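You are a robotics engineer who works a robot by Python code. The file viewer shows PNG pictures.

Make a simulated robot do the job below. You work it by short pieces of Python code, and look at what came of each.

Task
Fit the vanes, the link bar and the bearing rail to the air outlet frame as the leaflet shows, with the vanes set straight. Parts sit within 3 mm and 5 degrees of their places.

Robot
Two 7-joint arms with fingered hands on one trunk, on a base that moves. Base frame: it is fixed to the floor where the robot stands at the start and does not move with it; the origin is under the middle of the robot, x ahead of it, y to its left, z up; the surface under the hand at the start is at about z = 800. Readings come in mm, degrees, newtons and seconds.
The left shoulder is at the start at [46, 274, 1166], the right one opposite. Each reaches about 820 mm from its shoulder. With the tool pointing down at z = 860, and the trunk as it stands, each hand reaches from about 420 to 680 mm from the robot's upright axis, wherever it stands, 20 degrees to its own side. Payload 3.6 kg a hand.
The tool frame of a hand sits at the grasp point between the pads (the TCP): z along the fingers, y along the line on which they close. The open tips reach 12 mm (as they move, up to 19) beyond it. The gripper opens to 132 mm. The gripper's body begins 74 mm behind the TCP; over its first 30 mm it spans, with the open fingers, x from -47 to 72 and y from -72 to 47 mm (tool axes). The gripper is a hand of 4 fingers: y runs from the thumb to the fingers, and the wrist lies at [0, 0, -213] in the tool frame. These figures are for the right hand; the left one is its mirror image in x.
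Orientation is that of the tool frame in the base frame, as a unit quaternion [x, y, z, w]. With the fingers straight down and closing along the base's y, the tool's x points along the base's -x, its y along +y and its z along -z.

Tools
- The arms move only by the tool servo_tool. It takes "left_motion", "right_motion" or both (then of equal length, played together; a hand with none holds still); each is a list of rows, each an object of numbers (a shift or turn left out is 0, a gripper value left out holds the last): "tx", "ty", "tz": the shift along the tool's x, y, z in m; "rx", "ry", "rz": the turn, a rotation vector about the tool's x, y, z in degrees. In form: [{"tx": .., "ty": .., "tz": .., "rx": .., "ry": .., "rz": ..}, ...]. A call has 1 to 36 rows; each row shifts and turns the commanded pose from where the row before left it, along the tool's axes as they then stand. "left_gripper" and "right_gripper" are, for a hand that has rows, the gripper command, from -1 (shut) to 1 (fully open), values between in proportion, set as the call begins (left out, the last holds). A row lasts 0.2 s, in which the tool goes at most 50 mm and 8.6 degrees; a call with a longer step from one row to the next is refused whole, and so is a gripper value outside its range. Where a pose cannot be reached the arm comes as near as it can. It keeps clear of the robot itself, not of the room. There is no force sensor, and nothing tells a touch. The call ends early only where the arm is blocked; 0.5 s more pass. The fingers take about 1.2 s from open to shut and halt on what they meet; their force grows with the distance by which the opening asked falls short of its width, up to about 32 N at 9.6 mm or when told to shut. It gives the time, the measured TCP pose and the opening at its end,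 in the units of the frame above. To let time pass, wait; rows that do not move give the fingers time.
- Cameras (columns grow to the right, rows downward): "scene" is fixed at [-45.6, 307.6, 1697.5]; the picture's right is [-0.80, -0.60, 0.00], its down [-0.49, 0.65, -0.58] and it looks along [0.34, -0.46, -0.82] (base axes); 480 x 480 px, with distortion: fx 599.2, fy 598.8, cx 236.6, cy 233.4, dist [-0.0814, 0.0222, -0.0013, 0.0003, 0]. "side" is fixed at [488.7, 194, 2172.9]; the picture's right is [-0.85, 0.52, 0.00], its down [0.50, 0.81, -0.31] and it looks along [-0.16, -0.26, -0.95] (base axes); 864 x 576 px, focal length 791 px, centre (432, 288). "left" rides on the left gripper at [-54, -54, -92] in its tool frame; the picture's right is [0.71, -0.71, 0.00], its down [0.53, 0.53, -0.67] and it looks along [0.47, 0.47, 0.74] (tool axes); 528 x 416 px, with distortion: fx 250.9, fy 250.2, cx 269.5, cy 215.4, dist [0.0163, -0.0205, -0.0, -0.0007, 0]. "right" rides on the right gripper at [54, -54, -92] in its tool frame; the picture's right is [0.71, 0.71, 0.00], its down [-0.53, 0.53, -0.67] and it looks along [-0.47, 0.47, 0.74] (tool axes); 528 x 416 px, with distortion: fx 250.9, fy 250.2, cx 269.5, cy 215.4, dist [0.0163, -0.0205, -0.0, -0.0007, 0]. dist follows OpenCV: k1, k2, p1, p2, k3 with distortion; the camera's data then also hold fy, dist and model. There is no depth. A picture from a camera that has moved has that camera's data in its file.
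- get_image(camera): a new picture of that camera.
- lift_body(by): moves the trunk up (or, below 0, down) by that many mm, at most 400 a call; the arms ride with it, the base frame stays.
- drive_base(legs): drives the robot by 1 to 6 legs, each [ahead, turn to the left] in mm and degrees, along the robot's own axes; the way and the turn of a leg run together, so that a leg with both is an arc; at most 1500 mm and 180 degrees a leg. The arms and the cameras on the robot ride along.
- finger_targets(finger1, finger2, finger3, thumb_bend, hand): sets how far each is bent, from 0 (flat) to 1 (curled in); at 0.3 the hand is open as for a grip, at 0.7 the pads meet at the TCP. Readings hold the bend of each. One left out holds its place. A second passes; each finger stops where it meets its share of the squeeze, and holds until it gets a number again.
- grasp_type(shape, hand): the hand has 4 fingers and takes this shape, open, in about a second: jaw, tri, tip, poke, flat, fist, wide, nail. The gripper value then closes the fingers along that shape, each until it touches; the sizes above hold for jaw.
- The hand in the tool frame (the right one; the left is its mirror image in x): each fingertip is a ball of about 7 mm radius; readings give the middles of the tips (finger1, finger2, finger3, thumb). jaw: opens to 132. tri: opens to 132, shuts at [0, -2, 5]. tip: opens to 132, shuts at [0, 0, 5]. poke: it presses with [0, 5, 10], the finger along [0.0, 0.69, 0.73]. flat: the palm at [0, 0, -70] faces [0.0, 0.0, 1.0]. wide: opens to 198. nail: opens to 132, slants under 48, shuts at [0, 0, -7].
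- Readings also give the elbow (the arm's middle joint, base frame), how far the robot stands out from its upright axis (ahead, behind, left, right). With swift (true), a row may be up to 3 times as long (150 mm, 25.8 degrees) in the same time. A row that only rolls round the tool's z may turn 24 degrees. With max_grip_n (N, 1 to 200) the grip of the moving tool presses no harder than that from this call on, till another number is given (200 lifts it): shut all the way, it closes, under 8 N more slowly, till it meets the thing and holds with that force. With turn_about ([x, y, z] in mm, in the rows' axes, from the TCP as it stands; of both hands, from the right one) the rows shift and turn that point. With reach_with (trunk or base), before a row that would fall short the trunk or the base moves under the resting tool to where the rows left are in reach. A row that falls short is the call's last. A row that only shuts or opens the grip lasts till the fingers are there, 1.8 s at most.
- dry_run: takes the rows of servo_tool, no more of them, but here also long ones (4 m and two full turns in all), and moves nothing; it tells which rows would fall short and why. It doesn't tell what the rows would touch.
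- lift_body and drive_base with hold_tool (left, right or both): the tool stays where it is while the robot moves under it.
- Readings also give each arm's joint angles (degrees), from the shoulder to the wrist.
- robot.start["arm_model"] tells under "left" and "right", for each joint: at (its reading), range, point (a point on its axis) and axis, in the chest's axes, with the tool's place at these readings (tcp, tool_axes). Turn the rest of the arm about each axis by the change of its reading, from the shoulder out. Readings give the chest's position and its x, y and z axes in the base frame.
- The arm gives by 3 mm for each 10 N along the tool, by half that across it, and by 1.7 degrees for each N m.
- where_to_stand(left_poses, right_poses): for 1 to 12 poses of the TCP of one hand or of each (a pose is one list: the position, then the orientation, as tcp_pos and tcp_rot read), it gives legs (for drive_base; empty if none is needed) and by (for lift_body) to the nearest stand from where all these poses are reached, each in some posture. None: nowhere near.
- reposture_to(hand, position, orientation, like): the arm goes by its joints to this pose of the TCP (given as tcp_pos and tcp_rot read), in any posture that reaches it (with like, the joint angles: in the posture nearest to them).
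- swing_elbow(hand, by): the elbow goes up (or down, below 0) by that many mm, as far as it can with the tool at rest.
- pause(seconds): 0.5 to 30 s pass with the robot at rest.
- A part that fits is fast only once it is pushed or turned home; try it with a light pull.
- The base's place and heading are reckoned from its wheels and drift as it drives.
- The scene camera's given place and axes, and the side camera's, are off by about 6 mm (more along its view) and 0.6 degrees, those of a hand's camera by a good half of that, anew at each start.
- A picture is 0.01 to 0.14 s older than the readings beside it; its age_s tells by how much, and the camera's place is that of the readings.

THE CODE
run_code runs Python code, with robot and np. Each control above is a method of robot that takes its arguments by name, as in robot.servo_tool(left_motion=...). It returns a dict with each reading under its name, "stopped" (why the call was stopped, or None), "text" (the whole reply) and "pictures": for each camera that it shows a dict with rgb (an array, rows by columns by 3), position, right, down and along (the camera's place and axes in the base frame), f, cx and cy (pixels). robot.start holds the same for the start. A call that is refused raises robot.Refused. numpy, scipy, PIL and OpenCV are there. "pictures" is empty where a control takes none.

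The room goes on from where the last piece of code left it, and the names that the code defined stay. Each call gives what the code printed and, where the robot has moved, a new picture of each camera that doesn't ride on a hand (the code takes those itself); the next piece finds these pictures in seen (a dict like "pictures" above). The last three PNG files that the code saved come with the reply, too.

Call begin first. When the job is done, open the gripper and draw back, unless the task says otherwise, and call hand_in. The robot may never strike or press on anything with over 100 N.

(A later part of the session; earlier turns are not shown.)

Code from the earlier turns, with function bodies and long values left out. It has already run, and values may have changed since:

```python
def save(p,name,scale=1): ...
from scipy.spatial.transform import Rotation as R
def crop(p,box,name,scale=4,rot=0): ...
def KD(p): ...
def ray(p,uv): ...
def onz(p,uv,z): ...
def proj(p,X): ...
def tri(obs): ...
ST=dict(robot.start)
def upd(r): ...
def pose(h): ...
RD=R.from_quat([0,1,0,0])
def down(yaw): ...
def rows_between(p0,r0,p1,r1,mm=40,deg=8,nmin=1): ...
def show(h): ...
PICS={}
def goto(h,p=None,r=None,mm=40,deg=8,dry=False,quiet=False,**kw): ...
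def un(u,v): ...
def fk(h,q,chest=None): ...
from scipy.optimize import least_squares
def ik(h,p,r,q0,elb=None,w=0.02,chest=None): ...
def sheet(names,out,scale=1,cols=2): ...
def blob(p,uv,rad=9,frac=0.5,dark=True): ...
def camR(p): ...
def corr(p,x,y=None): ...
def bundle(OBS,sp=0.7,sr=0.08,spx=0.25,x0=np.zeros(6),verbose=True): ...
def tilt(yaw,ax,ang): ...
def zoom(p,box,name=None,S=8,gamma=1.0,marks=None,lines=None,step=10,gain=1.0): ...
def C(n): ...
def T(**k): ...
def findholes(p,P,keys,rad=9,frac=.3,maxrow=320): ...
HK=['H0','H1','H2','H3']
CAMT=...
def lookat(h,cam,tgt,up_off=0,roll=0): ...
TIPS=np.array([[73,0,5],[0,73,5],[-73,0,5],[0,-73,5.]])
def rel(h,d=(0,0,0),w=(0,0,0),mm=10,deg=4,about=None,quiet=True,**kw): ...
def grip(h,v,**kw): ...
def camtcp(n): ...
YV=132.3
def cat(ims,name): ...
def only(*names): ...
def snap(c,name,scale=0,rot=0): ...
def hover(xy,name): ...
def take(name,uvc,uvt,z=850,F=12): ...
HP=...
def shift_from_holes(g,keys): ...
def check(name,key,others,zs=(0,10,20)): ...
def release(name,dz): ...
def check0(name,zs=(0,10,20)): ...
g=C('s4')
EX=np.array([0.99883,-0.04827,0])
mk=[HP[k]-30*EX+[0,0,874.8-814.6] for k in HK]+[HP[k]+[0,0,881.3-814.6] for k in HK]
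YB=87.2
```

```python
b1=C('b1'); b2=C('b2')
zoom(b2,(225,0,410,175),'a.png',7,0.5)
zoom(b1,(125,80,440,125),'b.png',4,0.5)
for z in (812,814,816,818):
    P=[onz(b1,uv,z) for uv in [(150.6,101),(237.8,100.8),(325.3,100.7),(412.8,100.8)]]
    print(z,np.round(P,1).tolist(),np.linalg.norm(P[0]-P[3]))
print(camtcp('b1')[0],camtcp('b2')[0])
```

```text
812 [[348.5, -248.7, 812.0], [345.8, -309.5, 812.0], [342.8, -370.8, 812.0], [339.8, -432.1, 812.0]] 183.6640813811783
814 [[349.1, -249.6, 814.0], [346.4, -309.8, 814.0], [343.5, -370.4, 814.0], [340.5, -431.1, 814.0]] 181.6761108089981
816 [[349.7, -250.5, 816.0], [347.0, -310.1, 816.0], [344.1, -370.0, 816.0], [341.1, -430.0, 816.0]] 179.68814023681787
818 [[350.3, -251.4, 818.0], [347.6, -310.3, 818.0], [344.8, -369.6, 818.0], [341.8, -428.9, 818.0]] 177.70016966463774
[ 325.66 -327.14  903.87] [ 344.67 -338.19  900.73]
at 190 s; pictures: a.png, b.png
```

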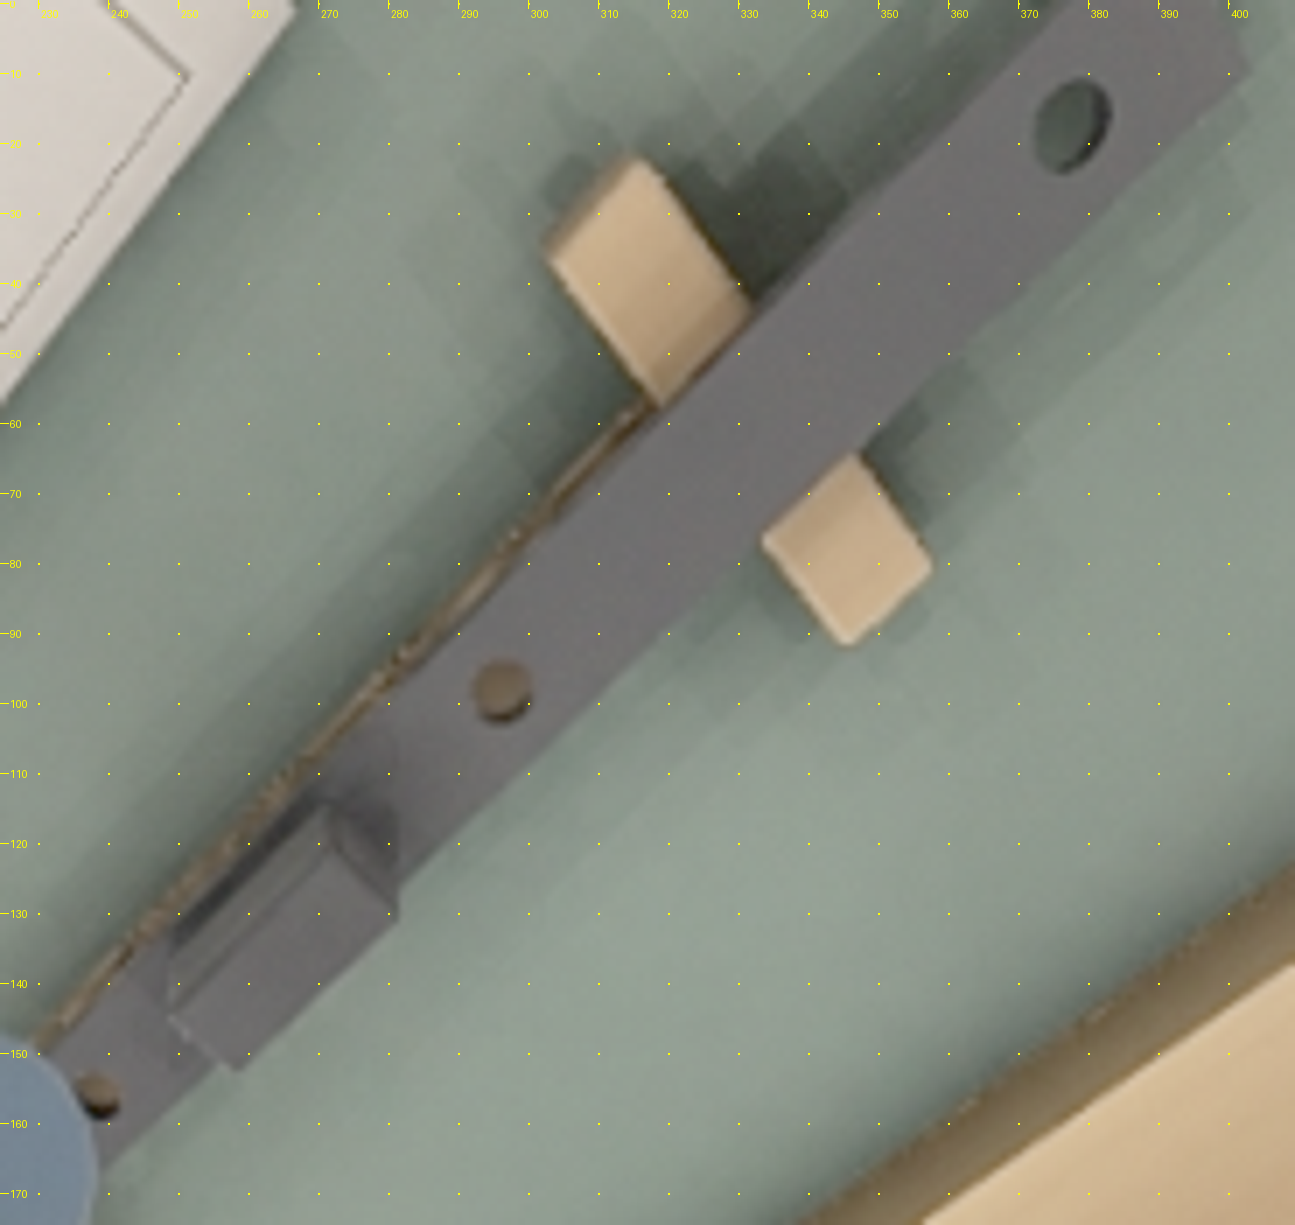

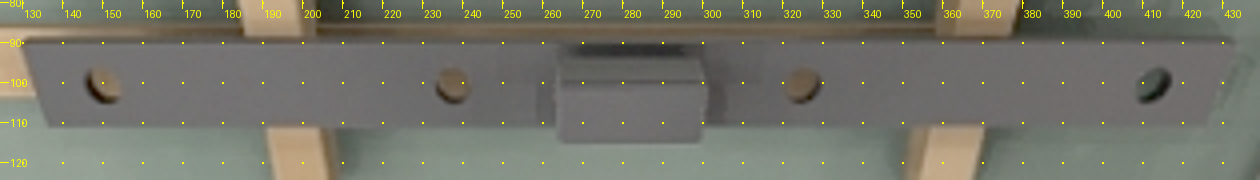

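```python
def fitline(g,uvs,offs,z0=816):
    # planar rigid fit: centre x,y,z and heading; offs along the bar
    def f(x):
        d=np.array([np.sin(np.radians(x[3])),np.cos(np.radians(x[3])),0])
        return (proj(g,[x[:3]+o*d for o in offs])-np.array(uvs)).ravel()
    P=np.mean([onz(g,uv,z0) for uv in uvs],0)
    s=least_squares(f,[P[0],P[1],z0,3]); return s.x,np.abs(s.fun).max()
print(fitline(b1,[(150.4,101),(237.8,100.8),(325.3,100.7),(413,100.8)],[90,30,-30,-90]))
xb,e=fitline(b2,[(238.5,156.2),(296.2,98.2),(377.7,17.4)],[30,-30,-90]); print(xb,e)
zb=xb[2]
for nm,uv in [('top',(271.5,121.3)),('top',(281.3,130.3)),('top',(258,152.3)),('top',(248.5,144.3))]:
    print([ (onz(b2,uv,zb+h)-xb[:3]).round(1).tolist() for h in (10,12,14)])
x1=fitline(b1,[(150.4,101),(237.8,100.8),(325.3,100.7),(413,100.8)],[90,30,-30,-90])[0]
for uv in [(263.5,100.3),(301,100),(300,115.3),(263.8,115.3)]:
    print([ (onz(b1,uv,x1[2]+h)-x1[:3]).round(1).tolist() for h in (10,12,14)])
print('bar edges',onz(b1,(281,90),x1[2])-x1[:3],onz(b1,(310,111.2),x1[2])-x1[:3],onz(b1,(130.5,90),x1[2])-x1[:3])
print('hole d',np.linalg.norm(onz(b1,(233.3,101),x1[2])-onz(b1,(242.2,101),x1[2])))
print('leaflet bottom corner',onz(b1,(373,11),802), onz(b2,(267,1),802))
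```

```text
(array([ 345.46, -340.14,  815.91,    2.71]), np.float64(0.18329893380126805))
[ 345.6  -340.3   817.04    2.85] 0.18302549584603867
[[3.2, -10.3, 10.0], [3.8, -10.9, 12.0], [4.3, -11.4, 14.0]]
[[-5.9, -10.2, 10.0], [-5.3, -10.7, 12.0], [-4.6, -11.3, 14.0]]
[[-4.6, 13.0, 10.0], [-4.0, 12.2, 12.0], [-3.3, 11.4, 14.0]]
[[4.4, 12.7, 10.0], [5.0, 11.9, 12.0], [5.5, 11.1, 14.0]]
[[4.1, 12.1, 10.0], [4.7, 12.0, 12.0], [5.3, 12.0, 14.0]]
[[3.1, -12.1, 10.0], [3.7, -11.9, 12.0], [4.3, -11.7, 14.0]]
[[-6.7, -11.8, 10.0], [-6.0, -11.6, 12.0], [-5.2, -11.4, 14.0]]
[[-5.5, 12.5, 10.0], [-4.8, 12.5, 12.0], [-4.0, 12.4, 14.0]]
bar edges [6.94 0.38 0.  ] [ -7.92 -19.77   0.  ] [ 11.79 100.47   0.  ]
hole d 6.096446522571037
leaflet bottom corner [ 390.42 -396.47  802.  ] [ 391.16 -394.1   802.  ]
at 190 s; pictures: none, as the robot has not moved
```

```python
def camyaw(n): 
    Rt=(camR(C(n))*R.from_matrix(CAMT['right'][1]).inv()); return (Rt*RD.inv()).as_euler('ZYX',degrees=True)
t=camtcp('b2')[0]; print(camyaw('b2'))
rel('right',(xb[0]-t[0],xb[1]-t[1],850-t[2]),mm=12,quiet=False)
snap('right','b3',2); g=C('b3'); t=camtcp('b3')[0]; print(t,camyaw('b3'))
d=np.array([np.sin(np.radians(2.8)),np.cos(np.radians(2.8)),0])
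uvs=proj(g,[xb[:3]+o*d for o in (90,30,-30,-90)]); print(uvs)
zoom(g,(200,20,440,230),'a.png',5,0.5,marks=uvs)
```

```text
[86.77  0.26  0.18]
right pos [ 345.9 -342.2  850.7] ypr [86.8  0.2 -0. ] w 37.2 elbow [72.4, -374.2, 1149.6] q [61.2, 78.3, -73.9, 79.0, -85.2, 72.0, 16.6] out [551.0, 258.0, 389.0, 623.0]
[ 345.2  -342.09  848.55] [86.77  0.26  0.1 ]
[[177.96 246.23]
 [228.31 201.32]
 [300.26 136.95]
 [411.61  37.42]]
at 191 s; pictures: scene, side, b3.png, a.png
```

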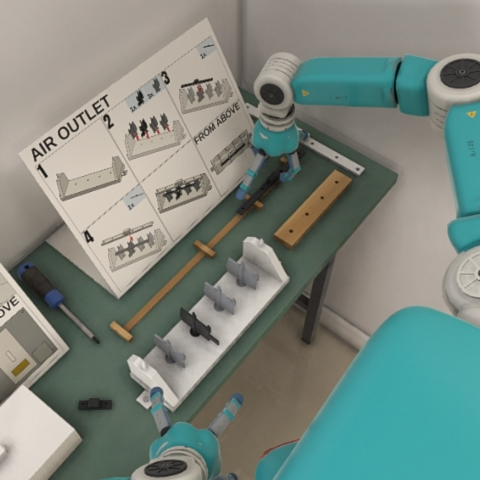

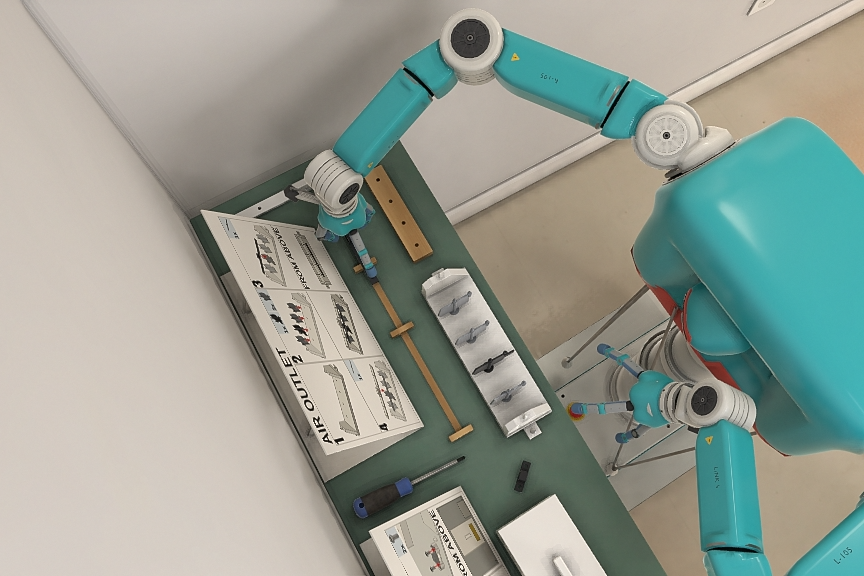

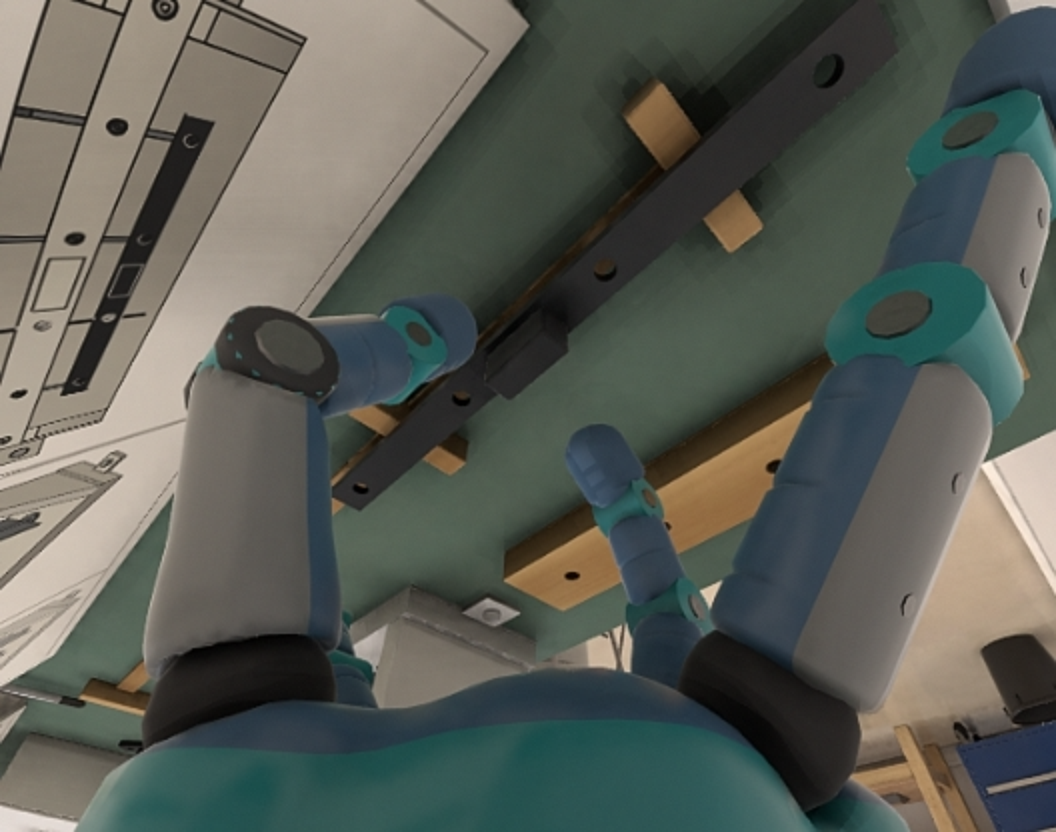

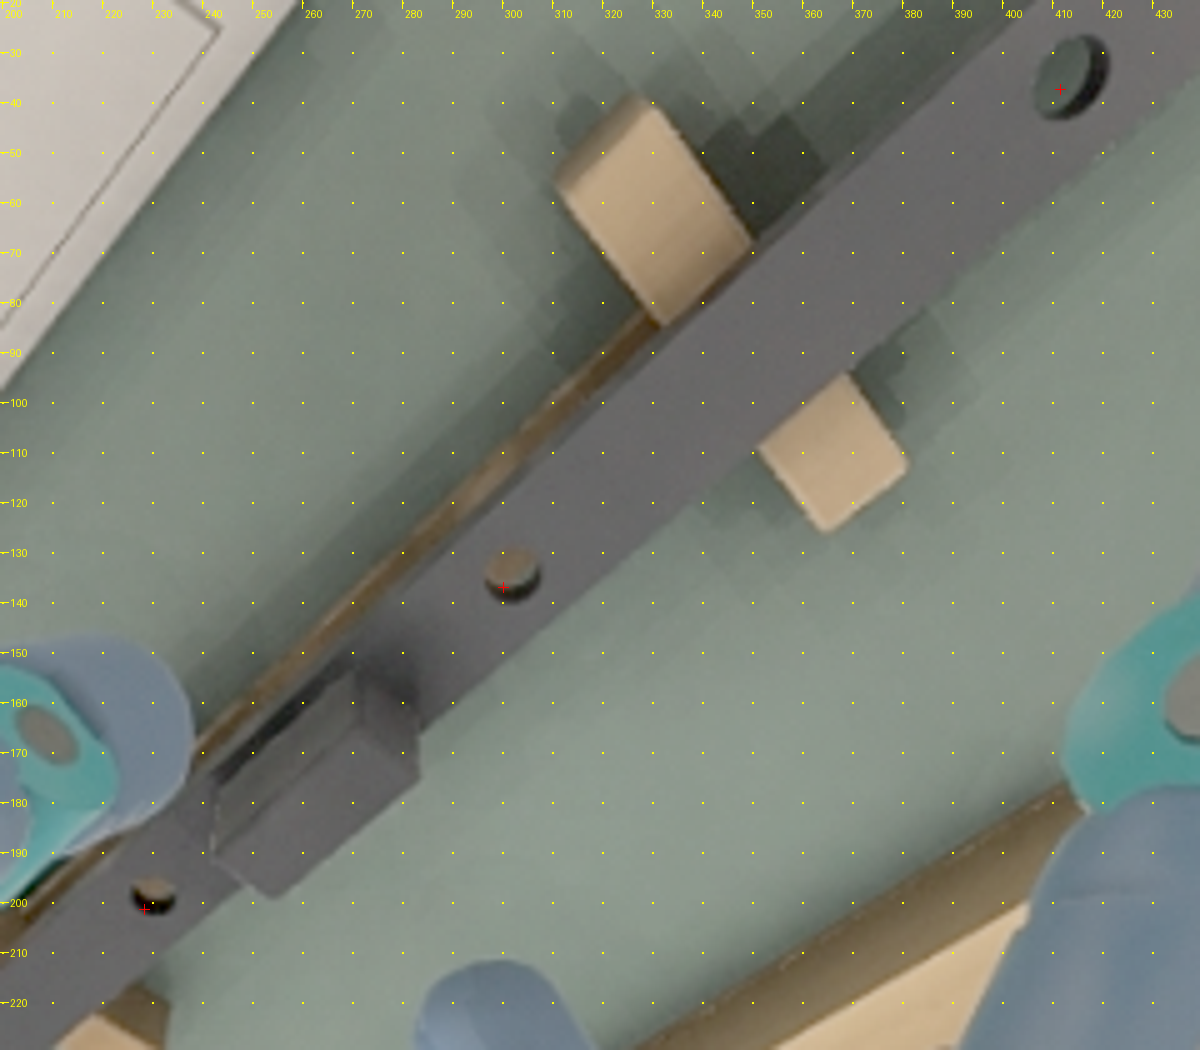

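```python
x3,e=fitline(g,[(180.3,244),(230.2,198.6),(302,134.3),(413.7,35)],[90,30,-30,-90]); print(x3,e,x3[:3]-t)
dd=x3[:3]+[0,0,12]-t
rel('right',dd,w=(0,0,(90-x3[3])-camyaw('b3')[0]),mm=5,quiet=False)
snap('right','b4'); print(camtcp('b4')[0],camyaw('b4'))
grip('right',-1,max_grip_n=14)
snap('right','b5')
rel('right',(0,0,20),mm=5)
snap('right','b6',2); print(ST['right_fingertips'])
cat([zoom(PICS[n],(200,120,340,260),None,3,0.5) for n in ['b4','b5','b6']],'a.png')
```

```text
[ 345.16 -341.63  815.38    2.81] 0.40027674660098 [ -0.04   0.46 -33.17]
right pos [ 346.1 -340.1  828.8] ypr [87.2  0.2 -0. ] w 37.2 elbow [75.7, -375.1, 1146.9] q [61.8, 77.1, -77.6, 77.6, -84.4, 69.0, 15.7] out [553.0, 258.0, 389.0, 623.0]
[ 347.16 -341.81  829.23] [87.27  0.38  0.18]
width 6.0 tips [[87.2, 0.4, -3.5], [0.4, 7.9, 5.2], [-88.2, -0.3, -3.0], [-0.1, -9.9, 4.8]] bend [0.15, 0.7, 0.14, 0.67]
[[74.9, -0.4, 3.8], [0.4, 7.9, 5.2], [-76.6, 0.4, 4.1], [-0.1, -9.9, 4.8]]
at 196 s; pictures: scene, side, b6.png, a.png
```

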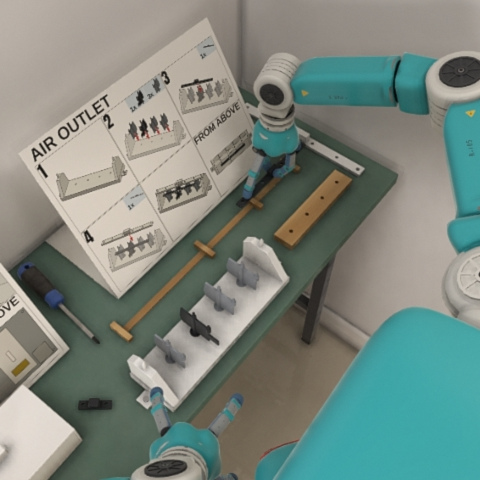

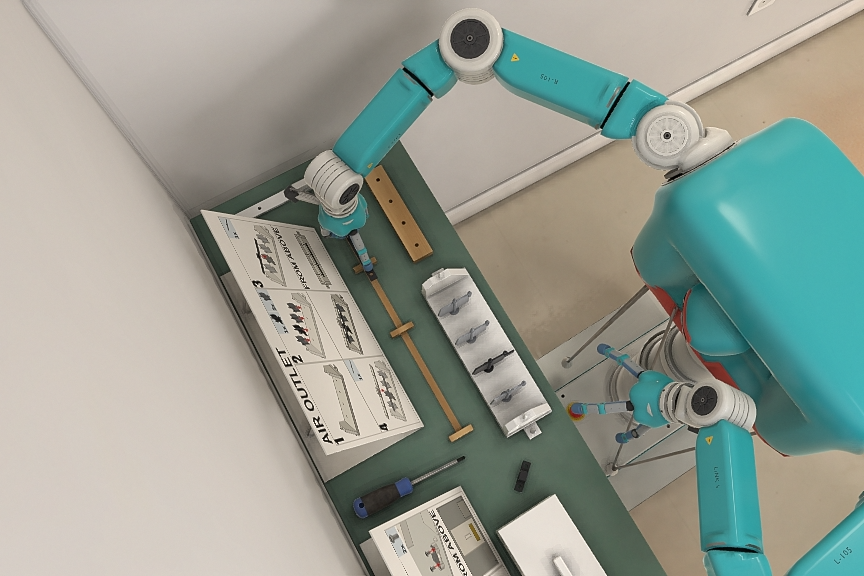

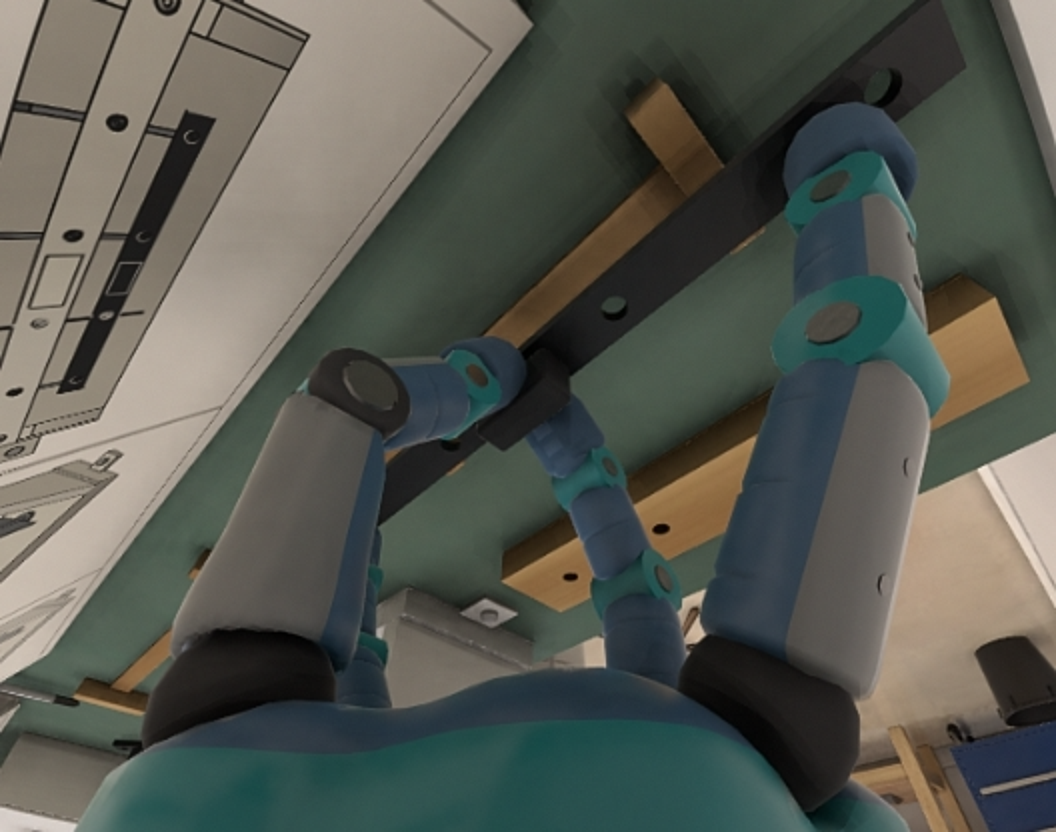

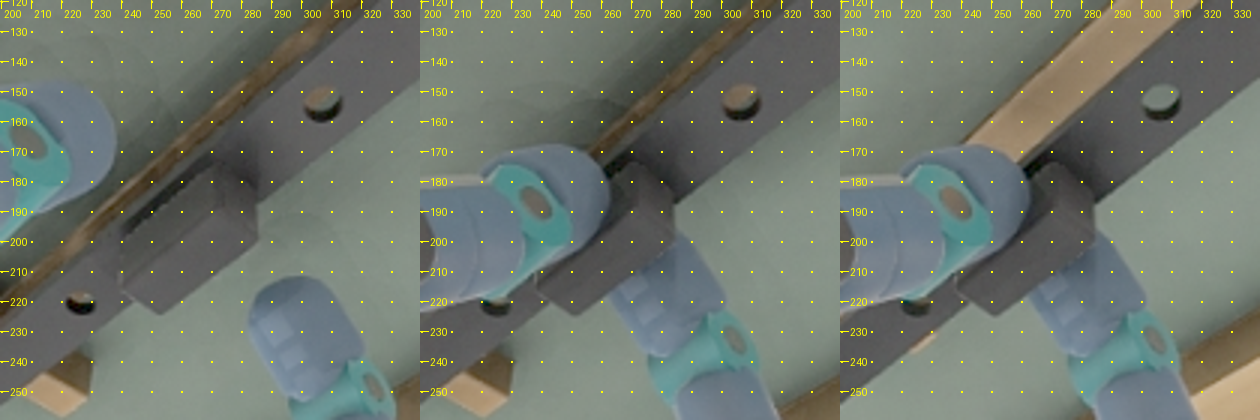

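```python
rel('right',(-15,0,75),mm=15)
snap('right','b7'); print(ST['right_fingertips'],ST['right_bend'])
cat([zoom(PICS[n],(415,15,470,75),None,6,0.5) for n in ['b4','b5','b6','b7']],'a.png')
cat([zoom(PICS[n],(280,125,335,185),None,6,0.5) for n in ['b4','b5','b6','b7']],'b.png')
for cam,uo in [((70,200,905),8),((60,180,900),10),((80,215,915),5),((50,150,905),10)]:
    p,r=lookat('left',cam,(232,-10,868),uo); print(cam,p,(p+r.apply(TIPS)).round().tolist()); goto('left',p,r,dry=True)
```

```text
[[74.9, -0.4, 3.8], [0.4, 7.9, 5.2], [-76.6, 0.4, 4.1], [-0.1, -9.9, 4.8]] [0.28, 0.7, 0.26, 0.67]
(70, 200, 905) [142.98 105.4  900.47] [[207.0, 107.0, 936.0], [125.0, 44.0, 936.0], [83.0, 98.0, 859.0], [165.0, 161.0, 859.0]]
every row is in reach
(60, 180, 900) [140.24  91.37 901.36] [[203.0, 99.0, 938.0], [126.0, 30.0, 938.0], [83.0, 78.0, 858.0], [159.0, 147.0, 858.0]]
left hand would fall short: row 3 (row 3: the arm would meet the robot's body; short by 11.0 mm and 3.0 degrees; the last pose is in reach with the trunk moved by 50.0 mm; with reach_with the robot looks for a place from which the rows are in reach)
left fingertips at the last pose, as now bent (base frame): [[82.0, 79.0, 858.0], [126.0, 30.0, 938.0], [202.0, 100.0, 938.0], [159.0, 148.0, 858.0]]
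(80, 215, 915) [146.43 116.67 900.32] [[212.0, 112.0, 932.0], [127.0, 54.0, 932.0], [85.0, 116.0, 861.0], [170.0, 174.0, 861.0]]
every row is in reach
(50, 150, 905) [139.79  71.07 903.1 ] [[202.0, 85.0, 939.0], [134.0, 8.0, 939.0], [83.0, 52.0, 861.0], [151.0, 130.0, 861.0]]
left hand would fall short: row 2, 3 (row 2: the arm would meet the robot's body; short by 12.0 mm and 3.0 degrees; the last pose is in reach with the trunk moved by 100.0 mm; with reach_with the robot looks for a place from which the rows are in reach)
left fingertips at the last pose, as now bent (base frame): [[83.0, 53.0, 860.0], [133.0, 8.0, 939.0], [201.0, 86.0, 939.0], [151.0, 130.0, 861.0]]
at 198 s; pictures: scene, side, a.png, b.png
```

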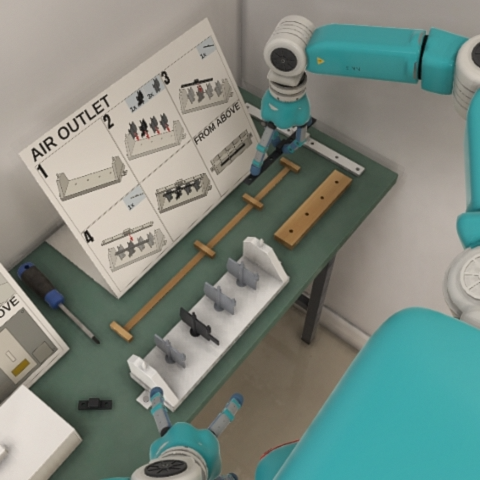

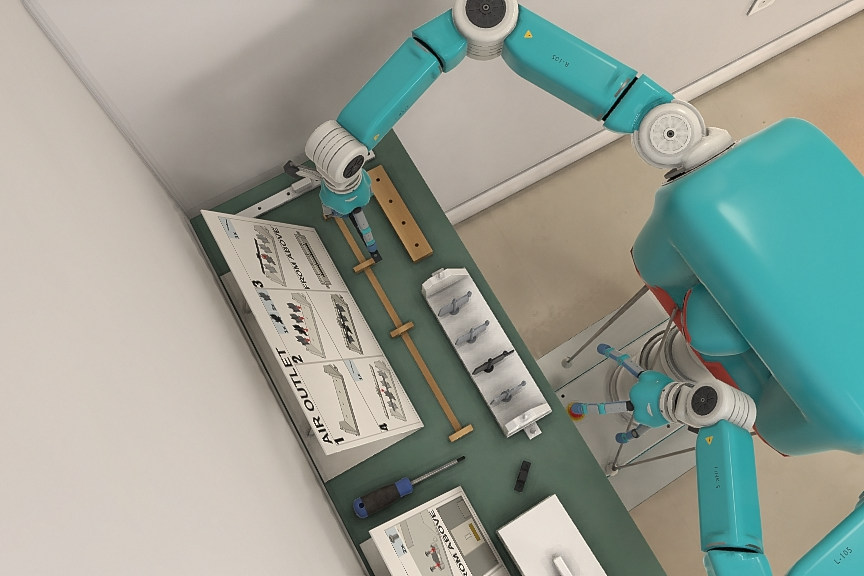

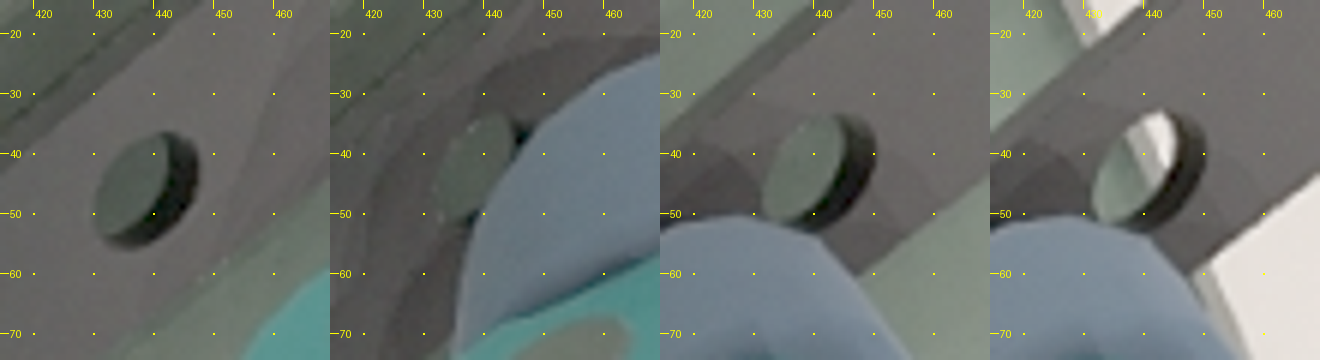

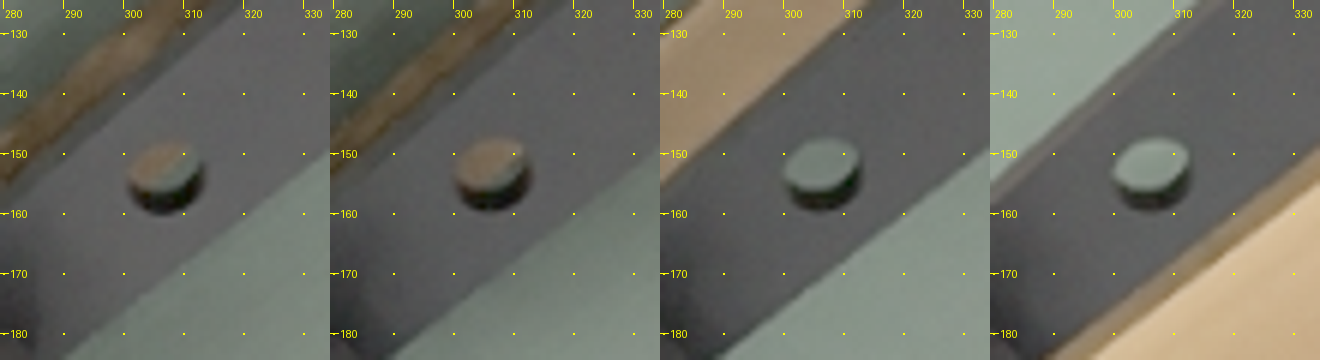

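```python
BUV=[(225,220.6),(306.4,153.4),(440.8,43.3)]; BO=[30,-30,-90]
for n in ['b5','b7']:
    x,e=fitline(C(n),BUV,BO,camtcp(n)[0][2]-13); print(n,x-[*camtcp(n)[0],0],e,camyaw(n))
p,r=lookat('left',(70,200,905),(232,-10,868),8); goto('left',p,r,mm=20)
goto('right',[300,-250,945],down(YB),mm=25,quiet=True)
goto('right',[231,-29,945],down(YB),mm=25,quiet=True)
goto('right',[231,-29,899],down(YB),mm=10)
snap('right','n1',2); snap('left','n1L',2,180)
```

```text
b5 [  0.77   0.19 -11.6    3.03] 0.45904043181940324 [87.27  0.37  0.2 ]
b7 [  0.77   0.23 -11.63   2.92] 0.41555557600833026 [87.35  0.3   0.17]
left pos [142.7 104.8 900.6] ypr [-176.1   31.9   37.7] w 131.9 elbow [221.9, 451.3, 1101.2] q [82.2, 19.7, -94.3, 135.7, 19.4, -78.4, 46.1] out [537.0, 258.0, 354.0, 626.0]
right pos [233.6 -27.5 898.4] ypr [87.1 -0.1  0.4] w 6.1 elbow [157.1, -305.1, 1151.1] q [75.7, 60.7, -75.3, 124.9, -94.2, 82.5, 82.8] out [441.0, 258.0, 355.0, 545.0]
at 204 s; pictures: scene, side, n1.png, n1L.png
```

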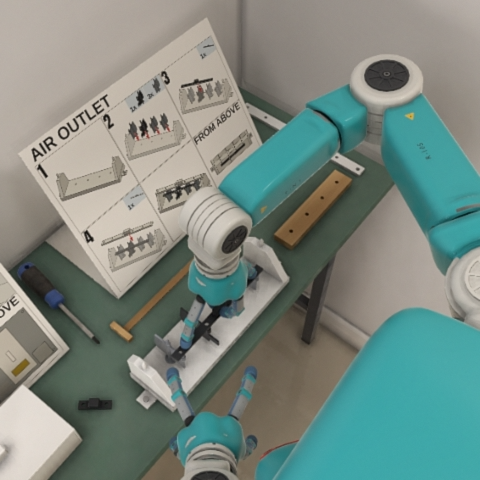

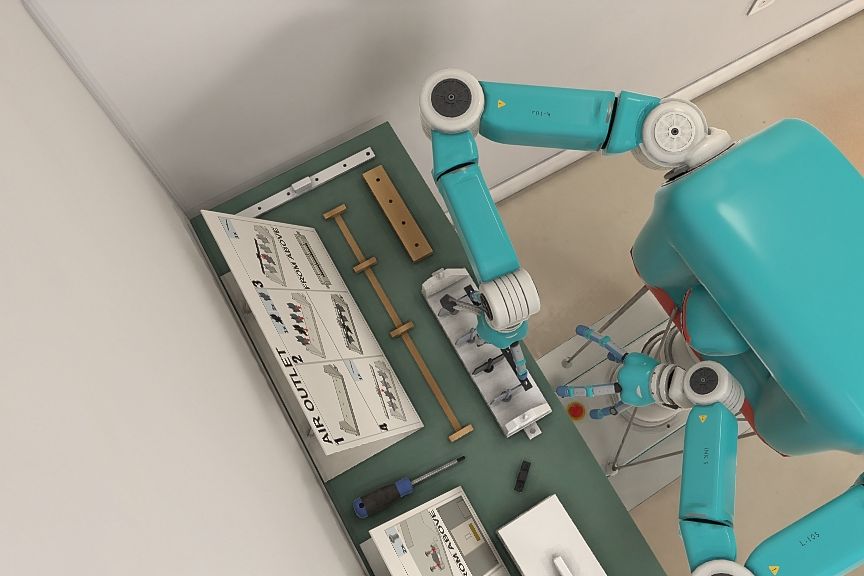

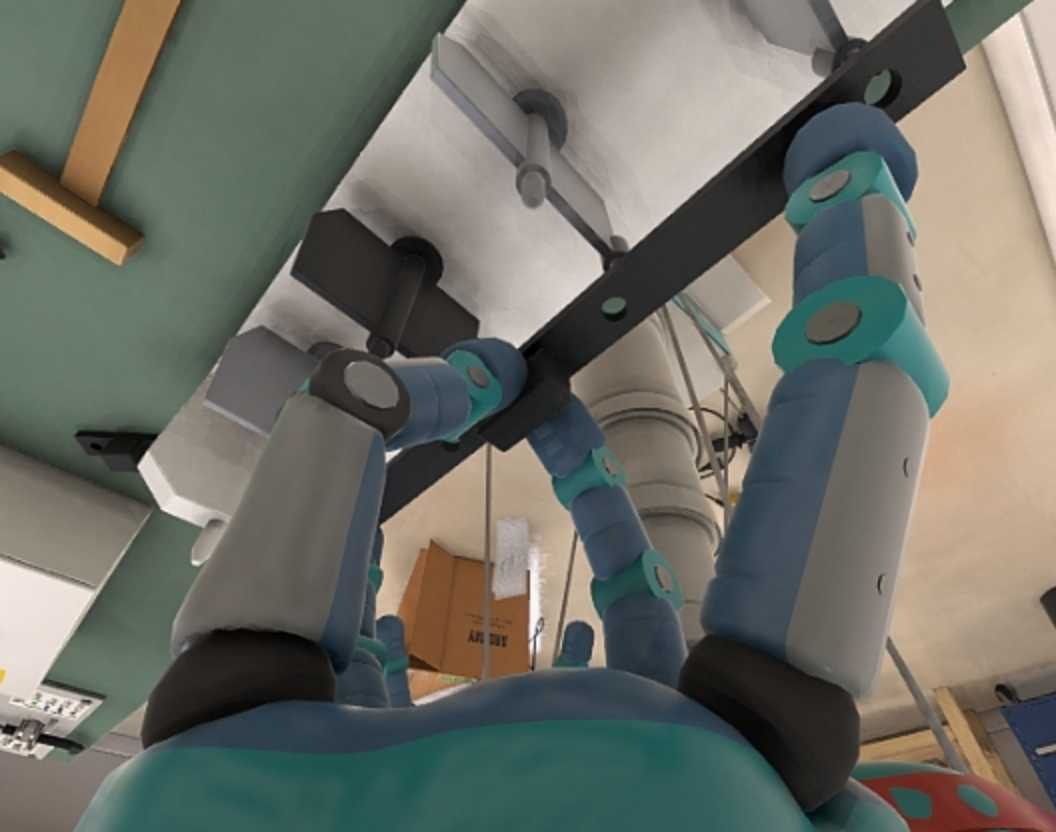

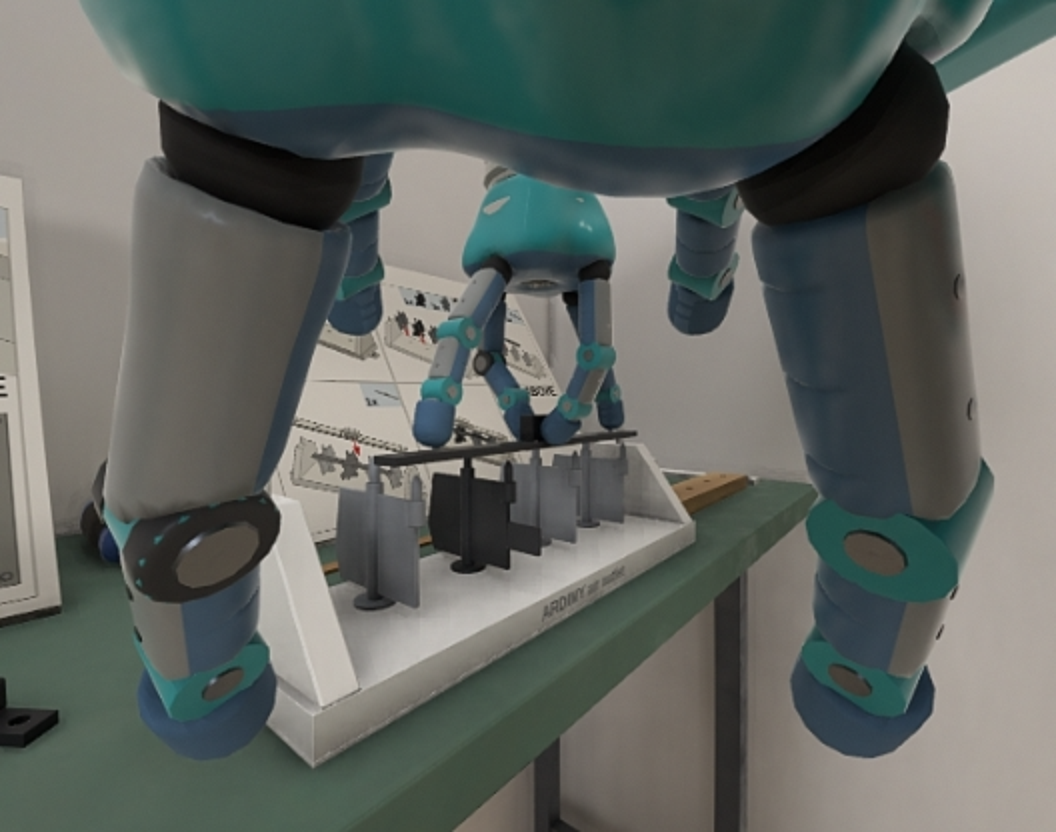

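```python
rel('right',(-11,0,0),mm=6)
snap('right','n2'); g=C('n2'); t=camtcp('n2')[0]; print(t,camyaw('n2'))
KP=[HP[k]-30*EX+[0,0,874.8-814.6] for k in HK]; TP=[HP[k]+[0,0,881.3-814.6] for k in HK]
mk=proj(g,KP+TP); print(mk)
zoom(g,(160,50,340,230),'a.png',7,0.5,marks=mk)
zoom(g,(370,0,470,70),'b.png',9,0.5,marks=mk)
```

```text
[219.52 -27.76 896.67] [87.29  0.1   0.59]
[[160.45 247.36]
 [212.92 199.04]
 [290.17 127.63]
 [415.52  12.14]
 [112.3  233.14]
 [162.05 174.23]
 [240.01  81.57]
 [377.46 -76.6 ]]
at 204 s; pictures: scene, side, a.png, b.png
```

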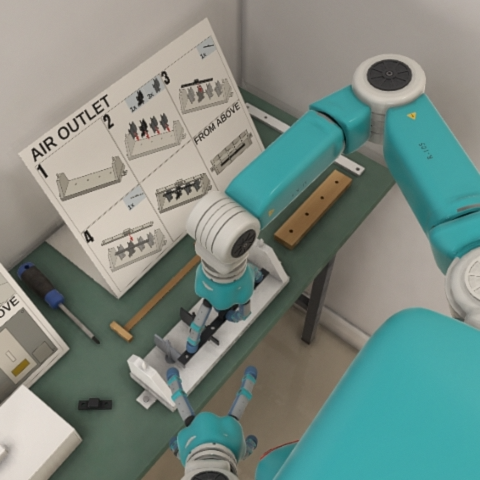

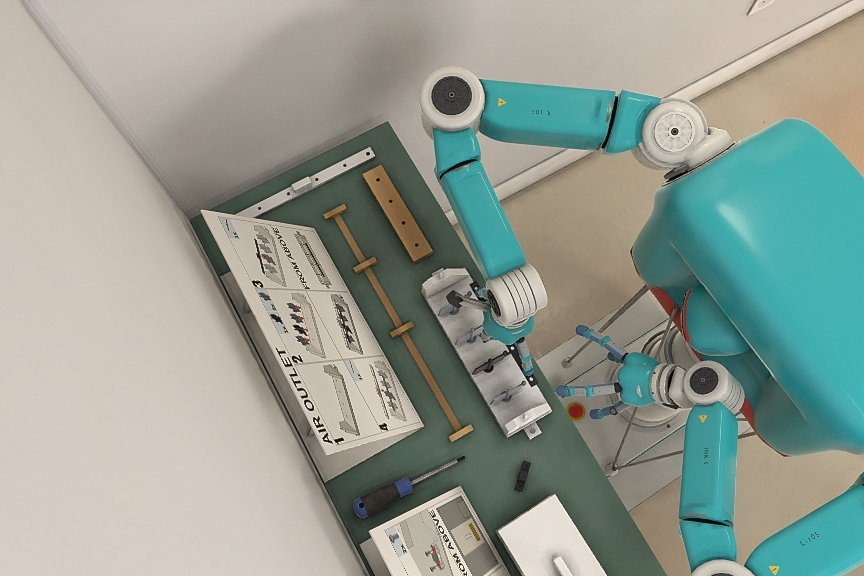

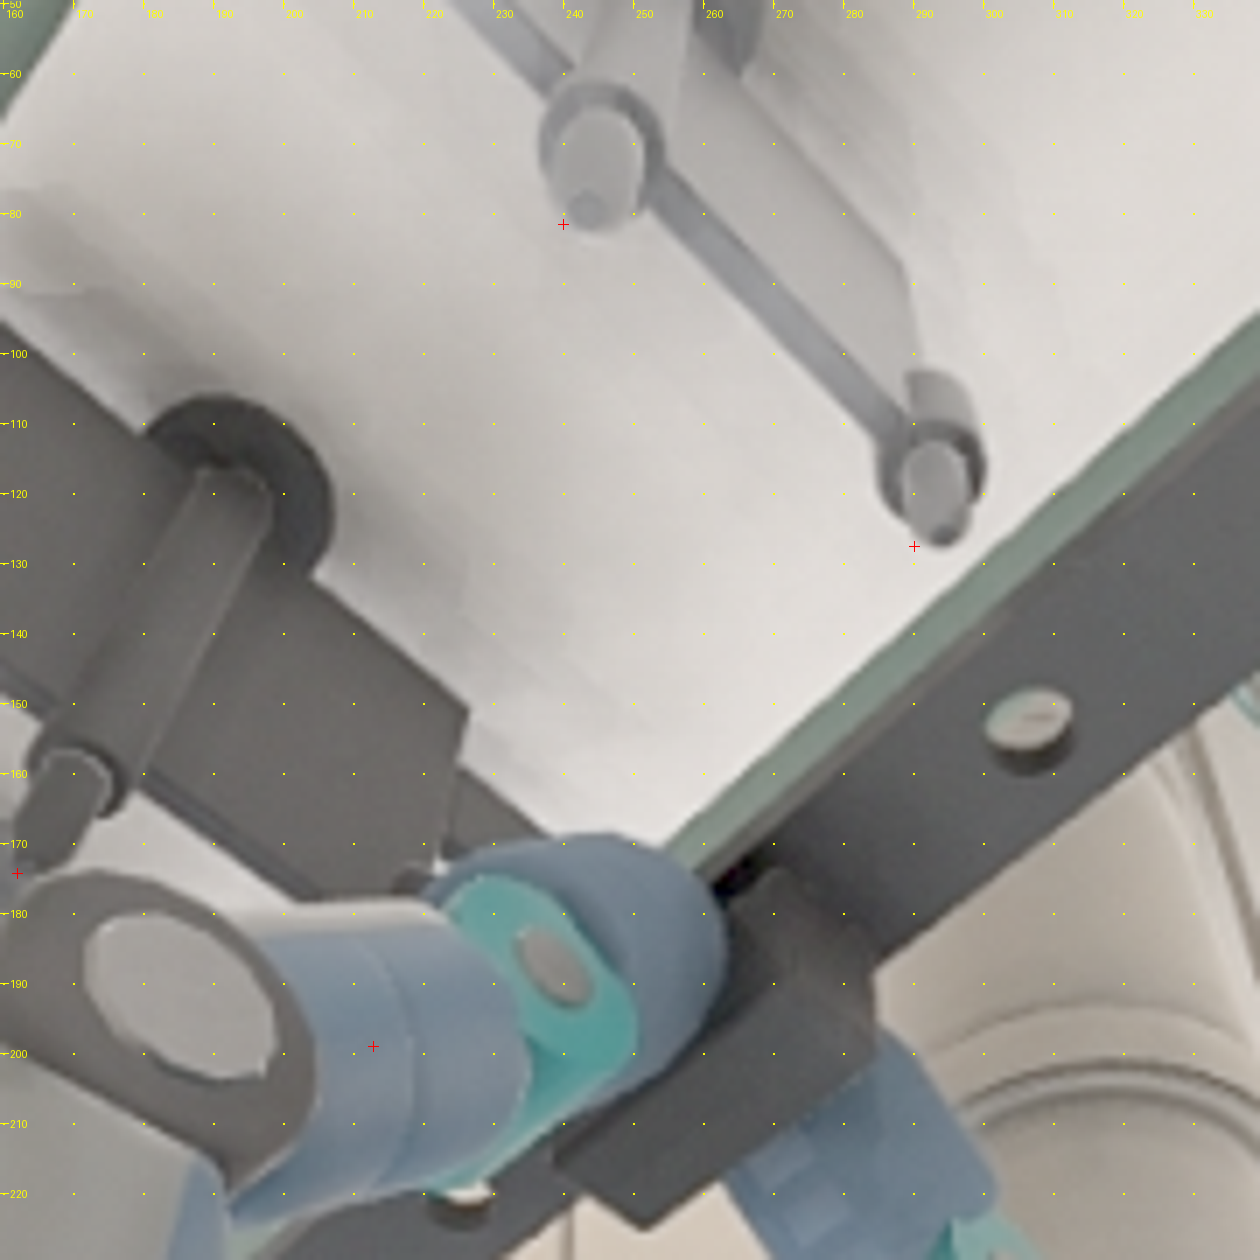

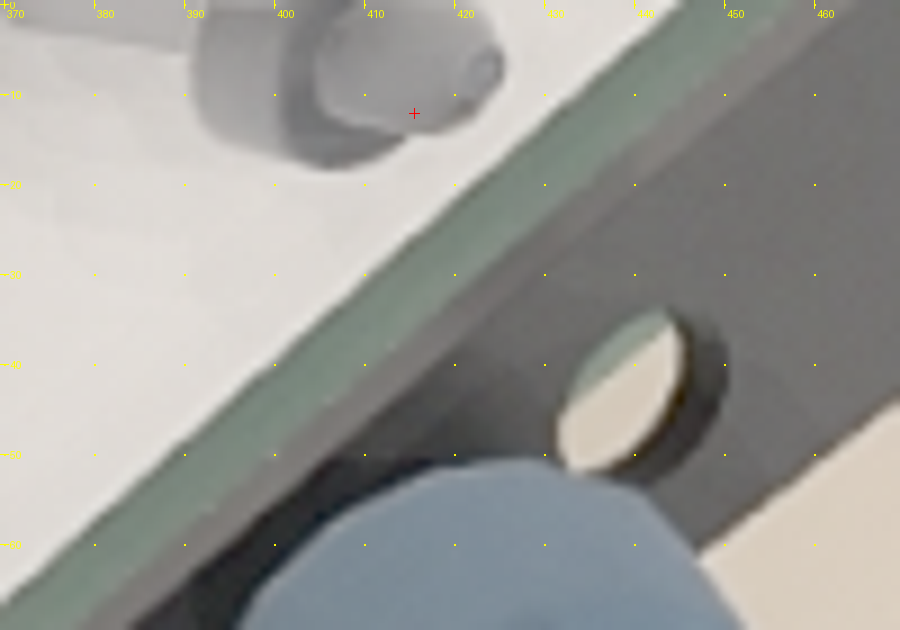

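```python
def fitrigid(g,loc,uvs,x0):
    loc=np.array(loc,float)
    def f(x): return (proj(g,x[:3]+R.from_euler('z',-x[3],degrees=True).apply(loc))-np.array(uvs)).ravel()
    s=least_squares(f,x0); return s.x,s.fun.round(2)
xk,e=fitrigid(g,[(0,-30,0),(0,-90,0),(30,-30,6.6),(30,30,6.6)],[(294,125.6),(423,7.4),(243.3,79.2),(165,172)],[231,-28,875,2.8]); print(xk,e)
for z in (874,875,876): print(z,onz(g,(294,125.6),z),onz(g,(423,7.4),z))
xbb,e=fitrigid(g,[(0,o,0) for o in BO],BUV,[220,-28,885,2.8]); print(xbb,e)
s4=C('s4'); print([onz(s4,uv,875).round(2) for uv in [(119.3,117.5),(214.8,116),(312.3,116.5),(408.7,115.3)]])
```

```text
[230.34 -30.49 875.56   2.66] [ 0.3  -0.19 -0.56  0.16  0.79 -0.81 -0.56  1.07]
874 [228.41 -59.94 874.  ] [ 225.45 -121.02  874.  ]
875 [228.77 -60.17 875.  ] [ 225.83 -120.72  875.  ]
876 [229.13 -60.41 876.  ] [ 226.22 -120.43  876.  ]
[220.18 -27.42 884.96   2.9 ] [-0.18  0.08  0.3  -0.03 -0.12 -0.02]
[array([236.29,  58.06, 875.  ]), array([234.1,  -0.5, 875. ]), array([230.59, -60.44, 875.  ]), array([ 228.09, -119.98,  875.  ])]
at 204 s; pictures: none, as the robot has not moved
```

```python
rel('right',(10.3,-2.8,0),w=(0,0,0.2),mm=5)
rel('right',(0,0,-4.5),mm=3)
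snap('right','n3'); snap('left','n3L'); g=C('n3'); t=camtcp('n3')[0]; print(t,camyaw('n3'))
zoom(g,(160,50,340,230),'a.png',7,0.5)
zoom(g,(380,0,480,80),'b.png',9,0.5)
zoom(PICS['n3L'],(195,140,350,225),None,8,0.6).rotate(180).save('c.png')
```

```text
[231.14 -30.62 892.88] [87.26  0.03  0.53]
at 206 s; pictures: scene, side, a.png, b.png, c.png
```

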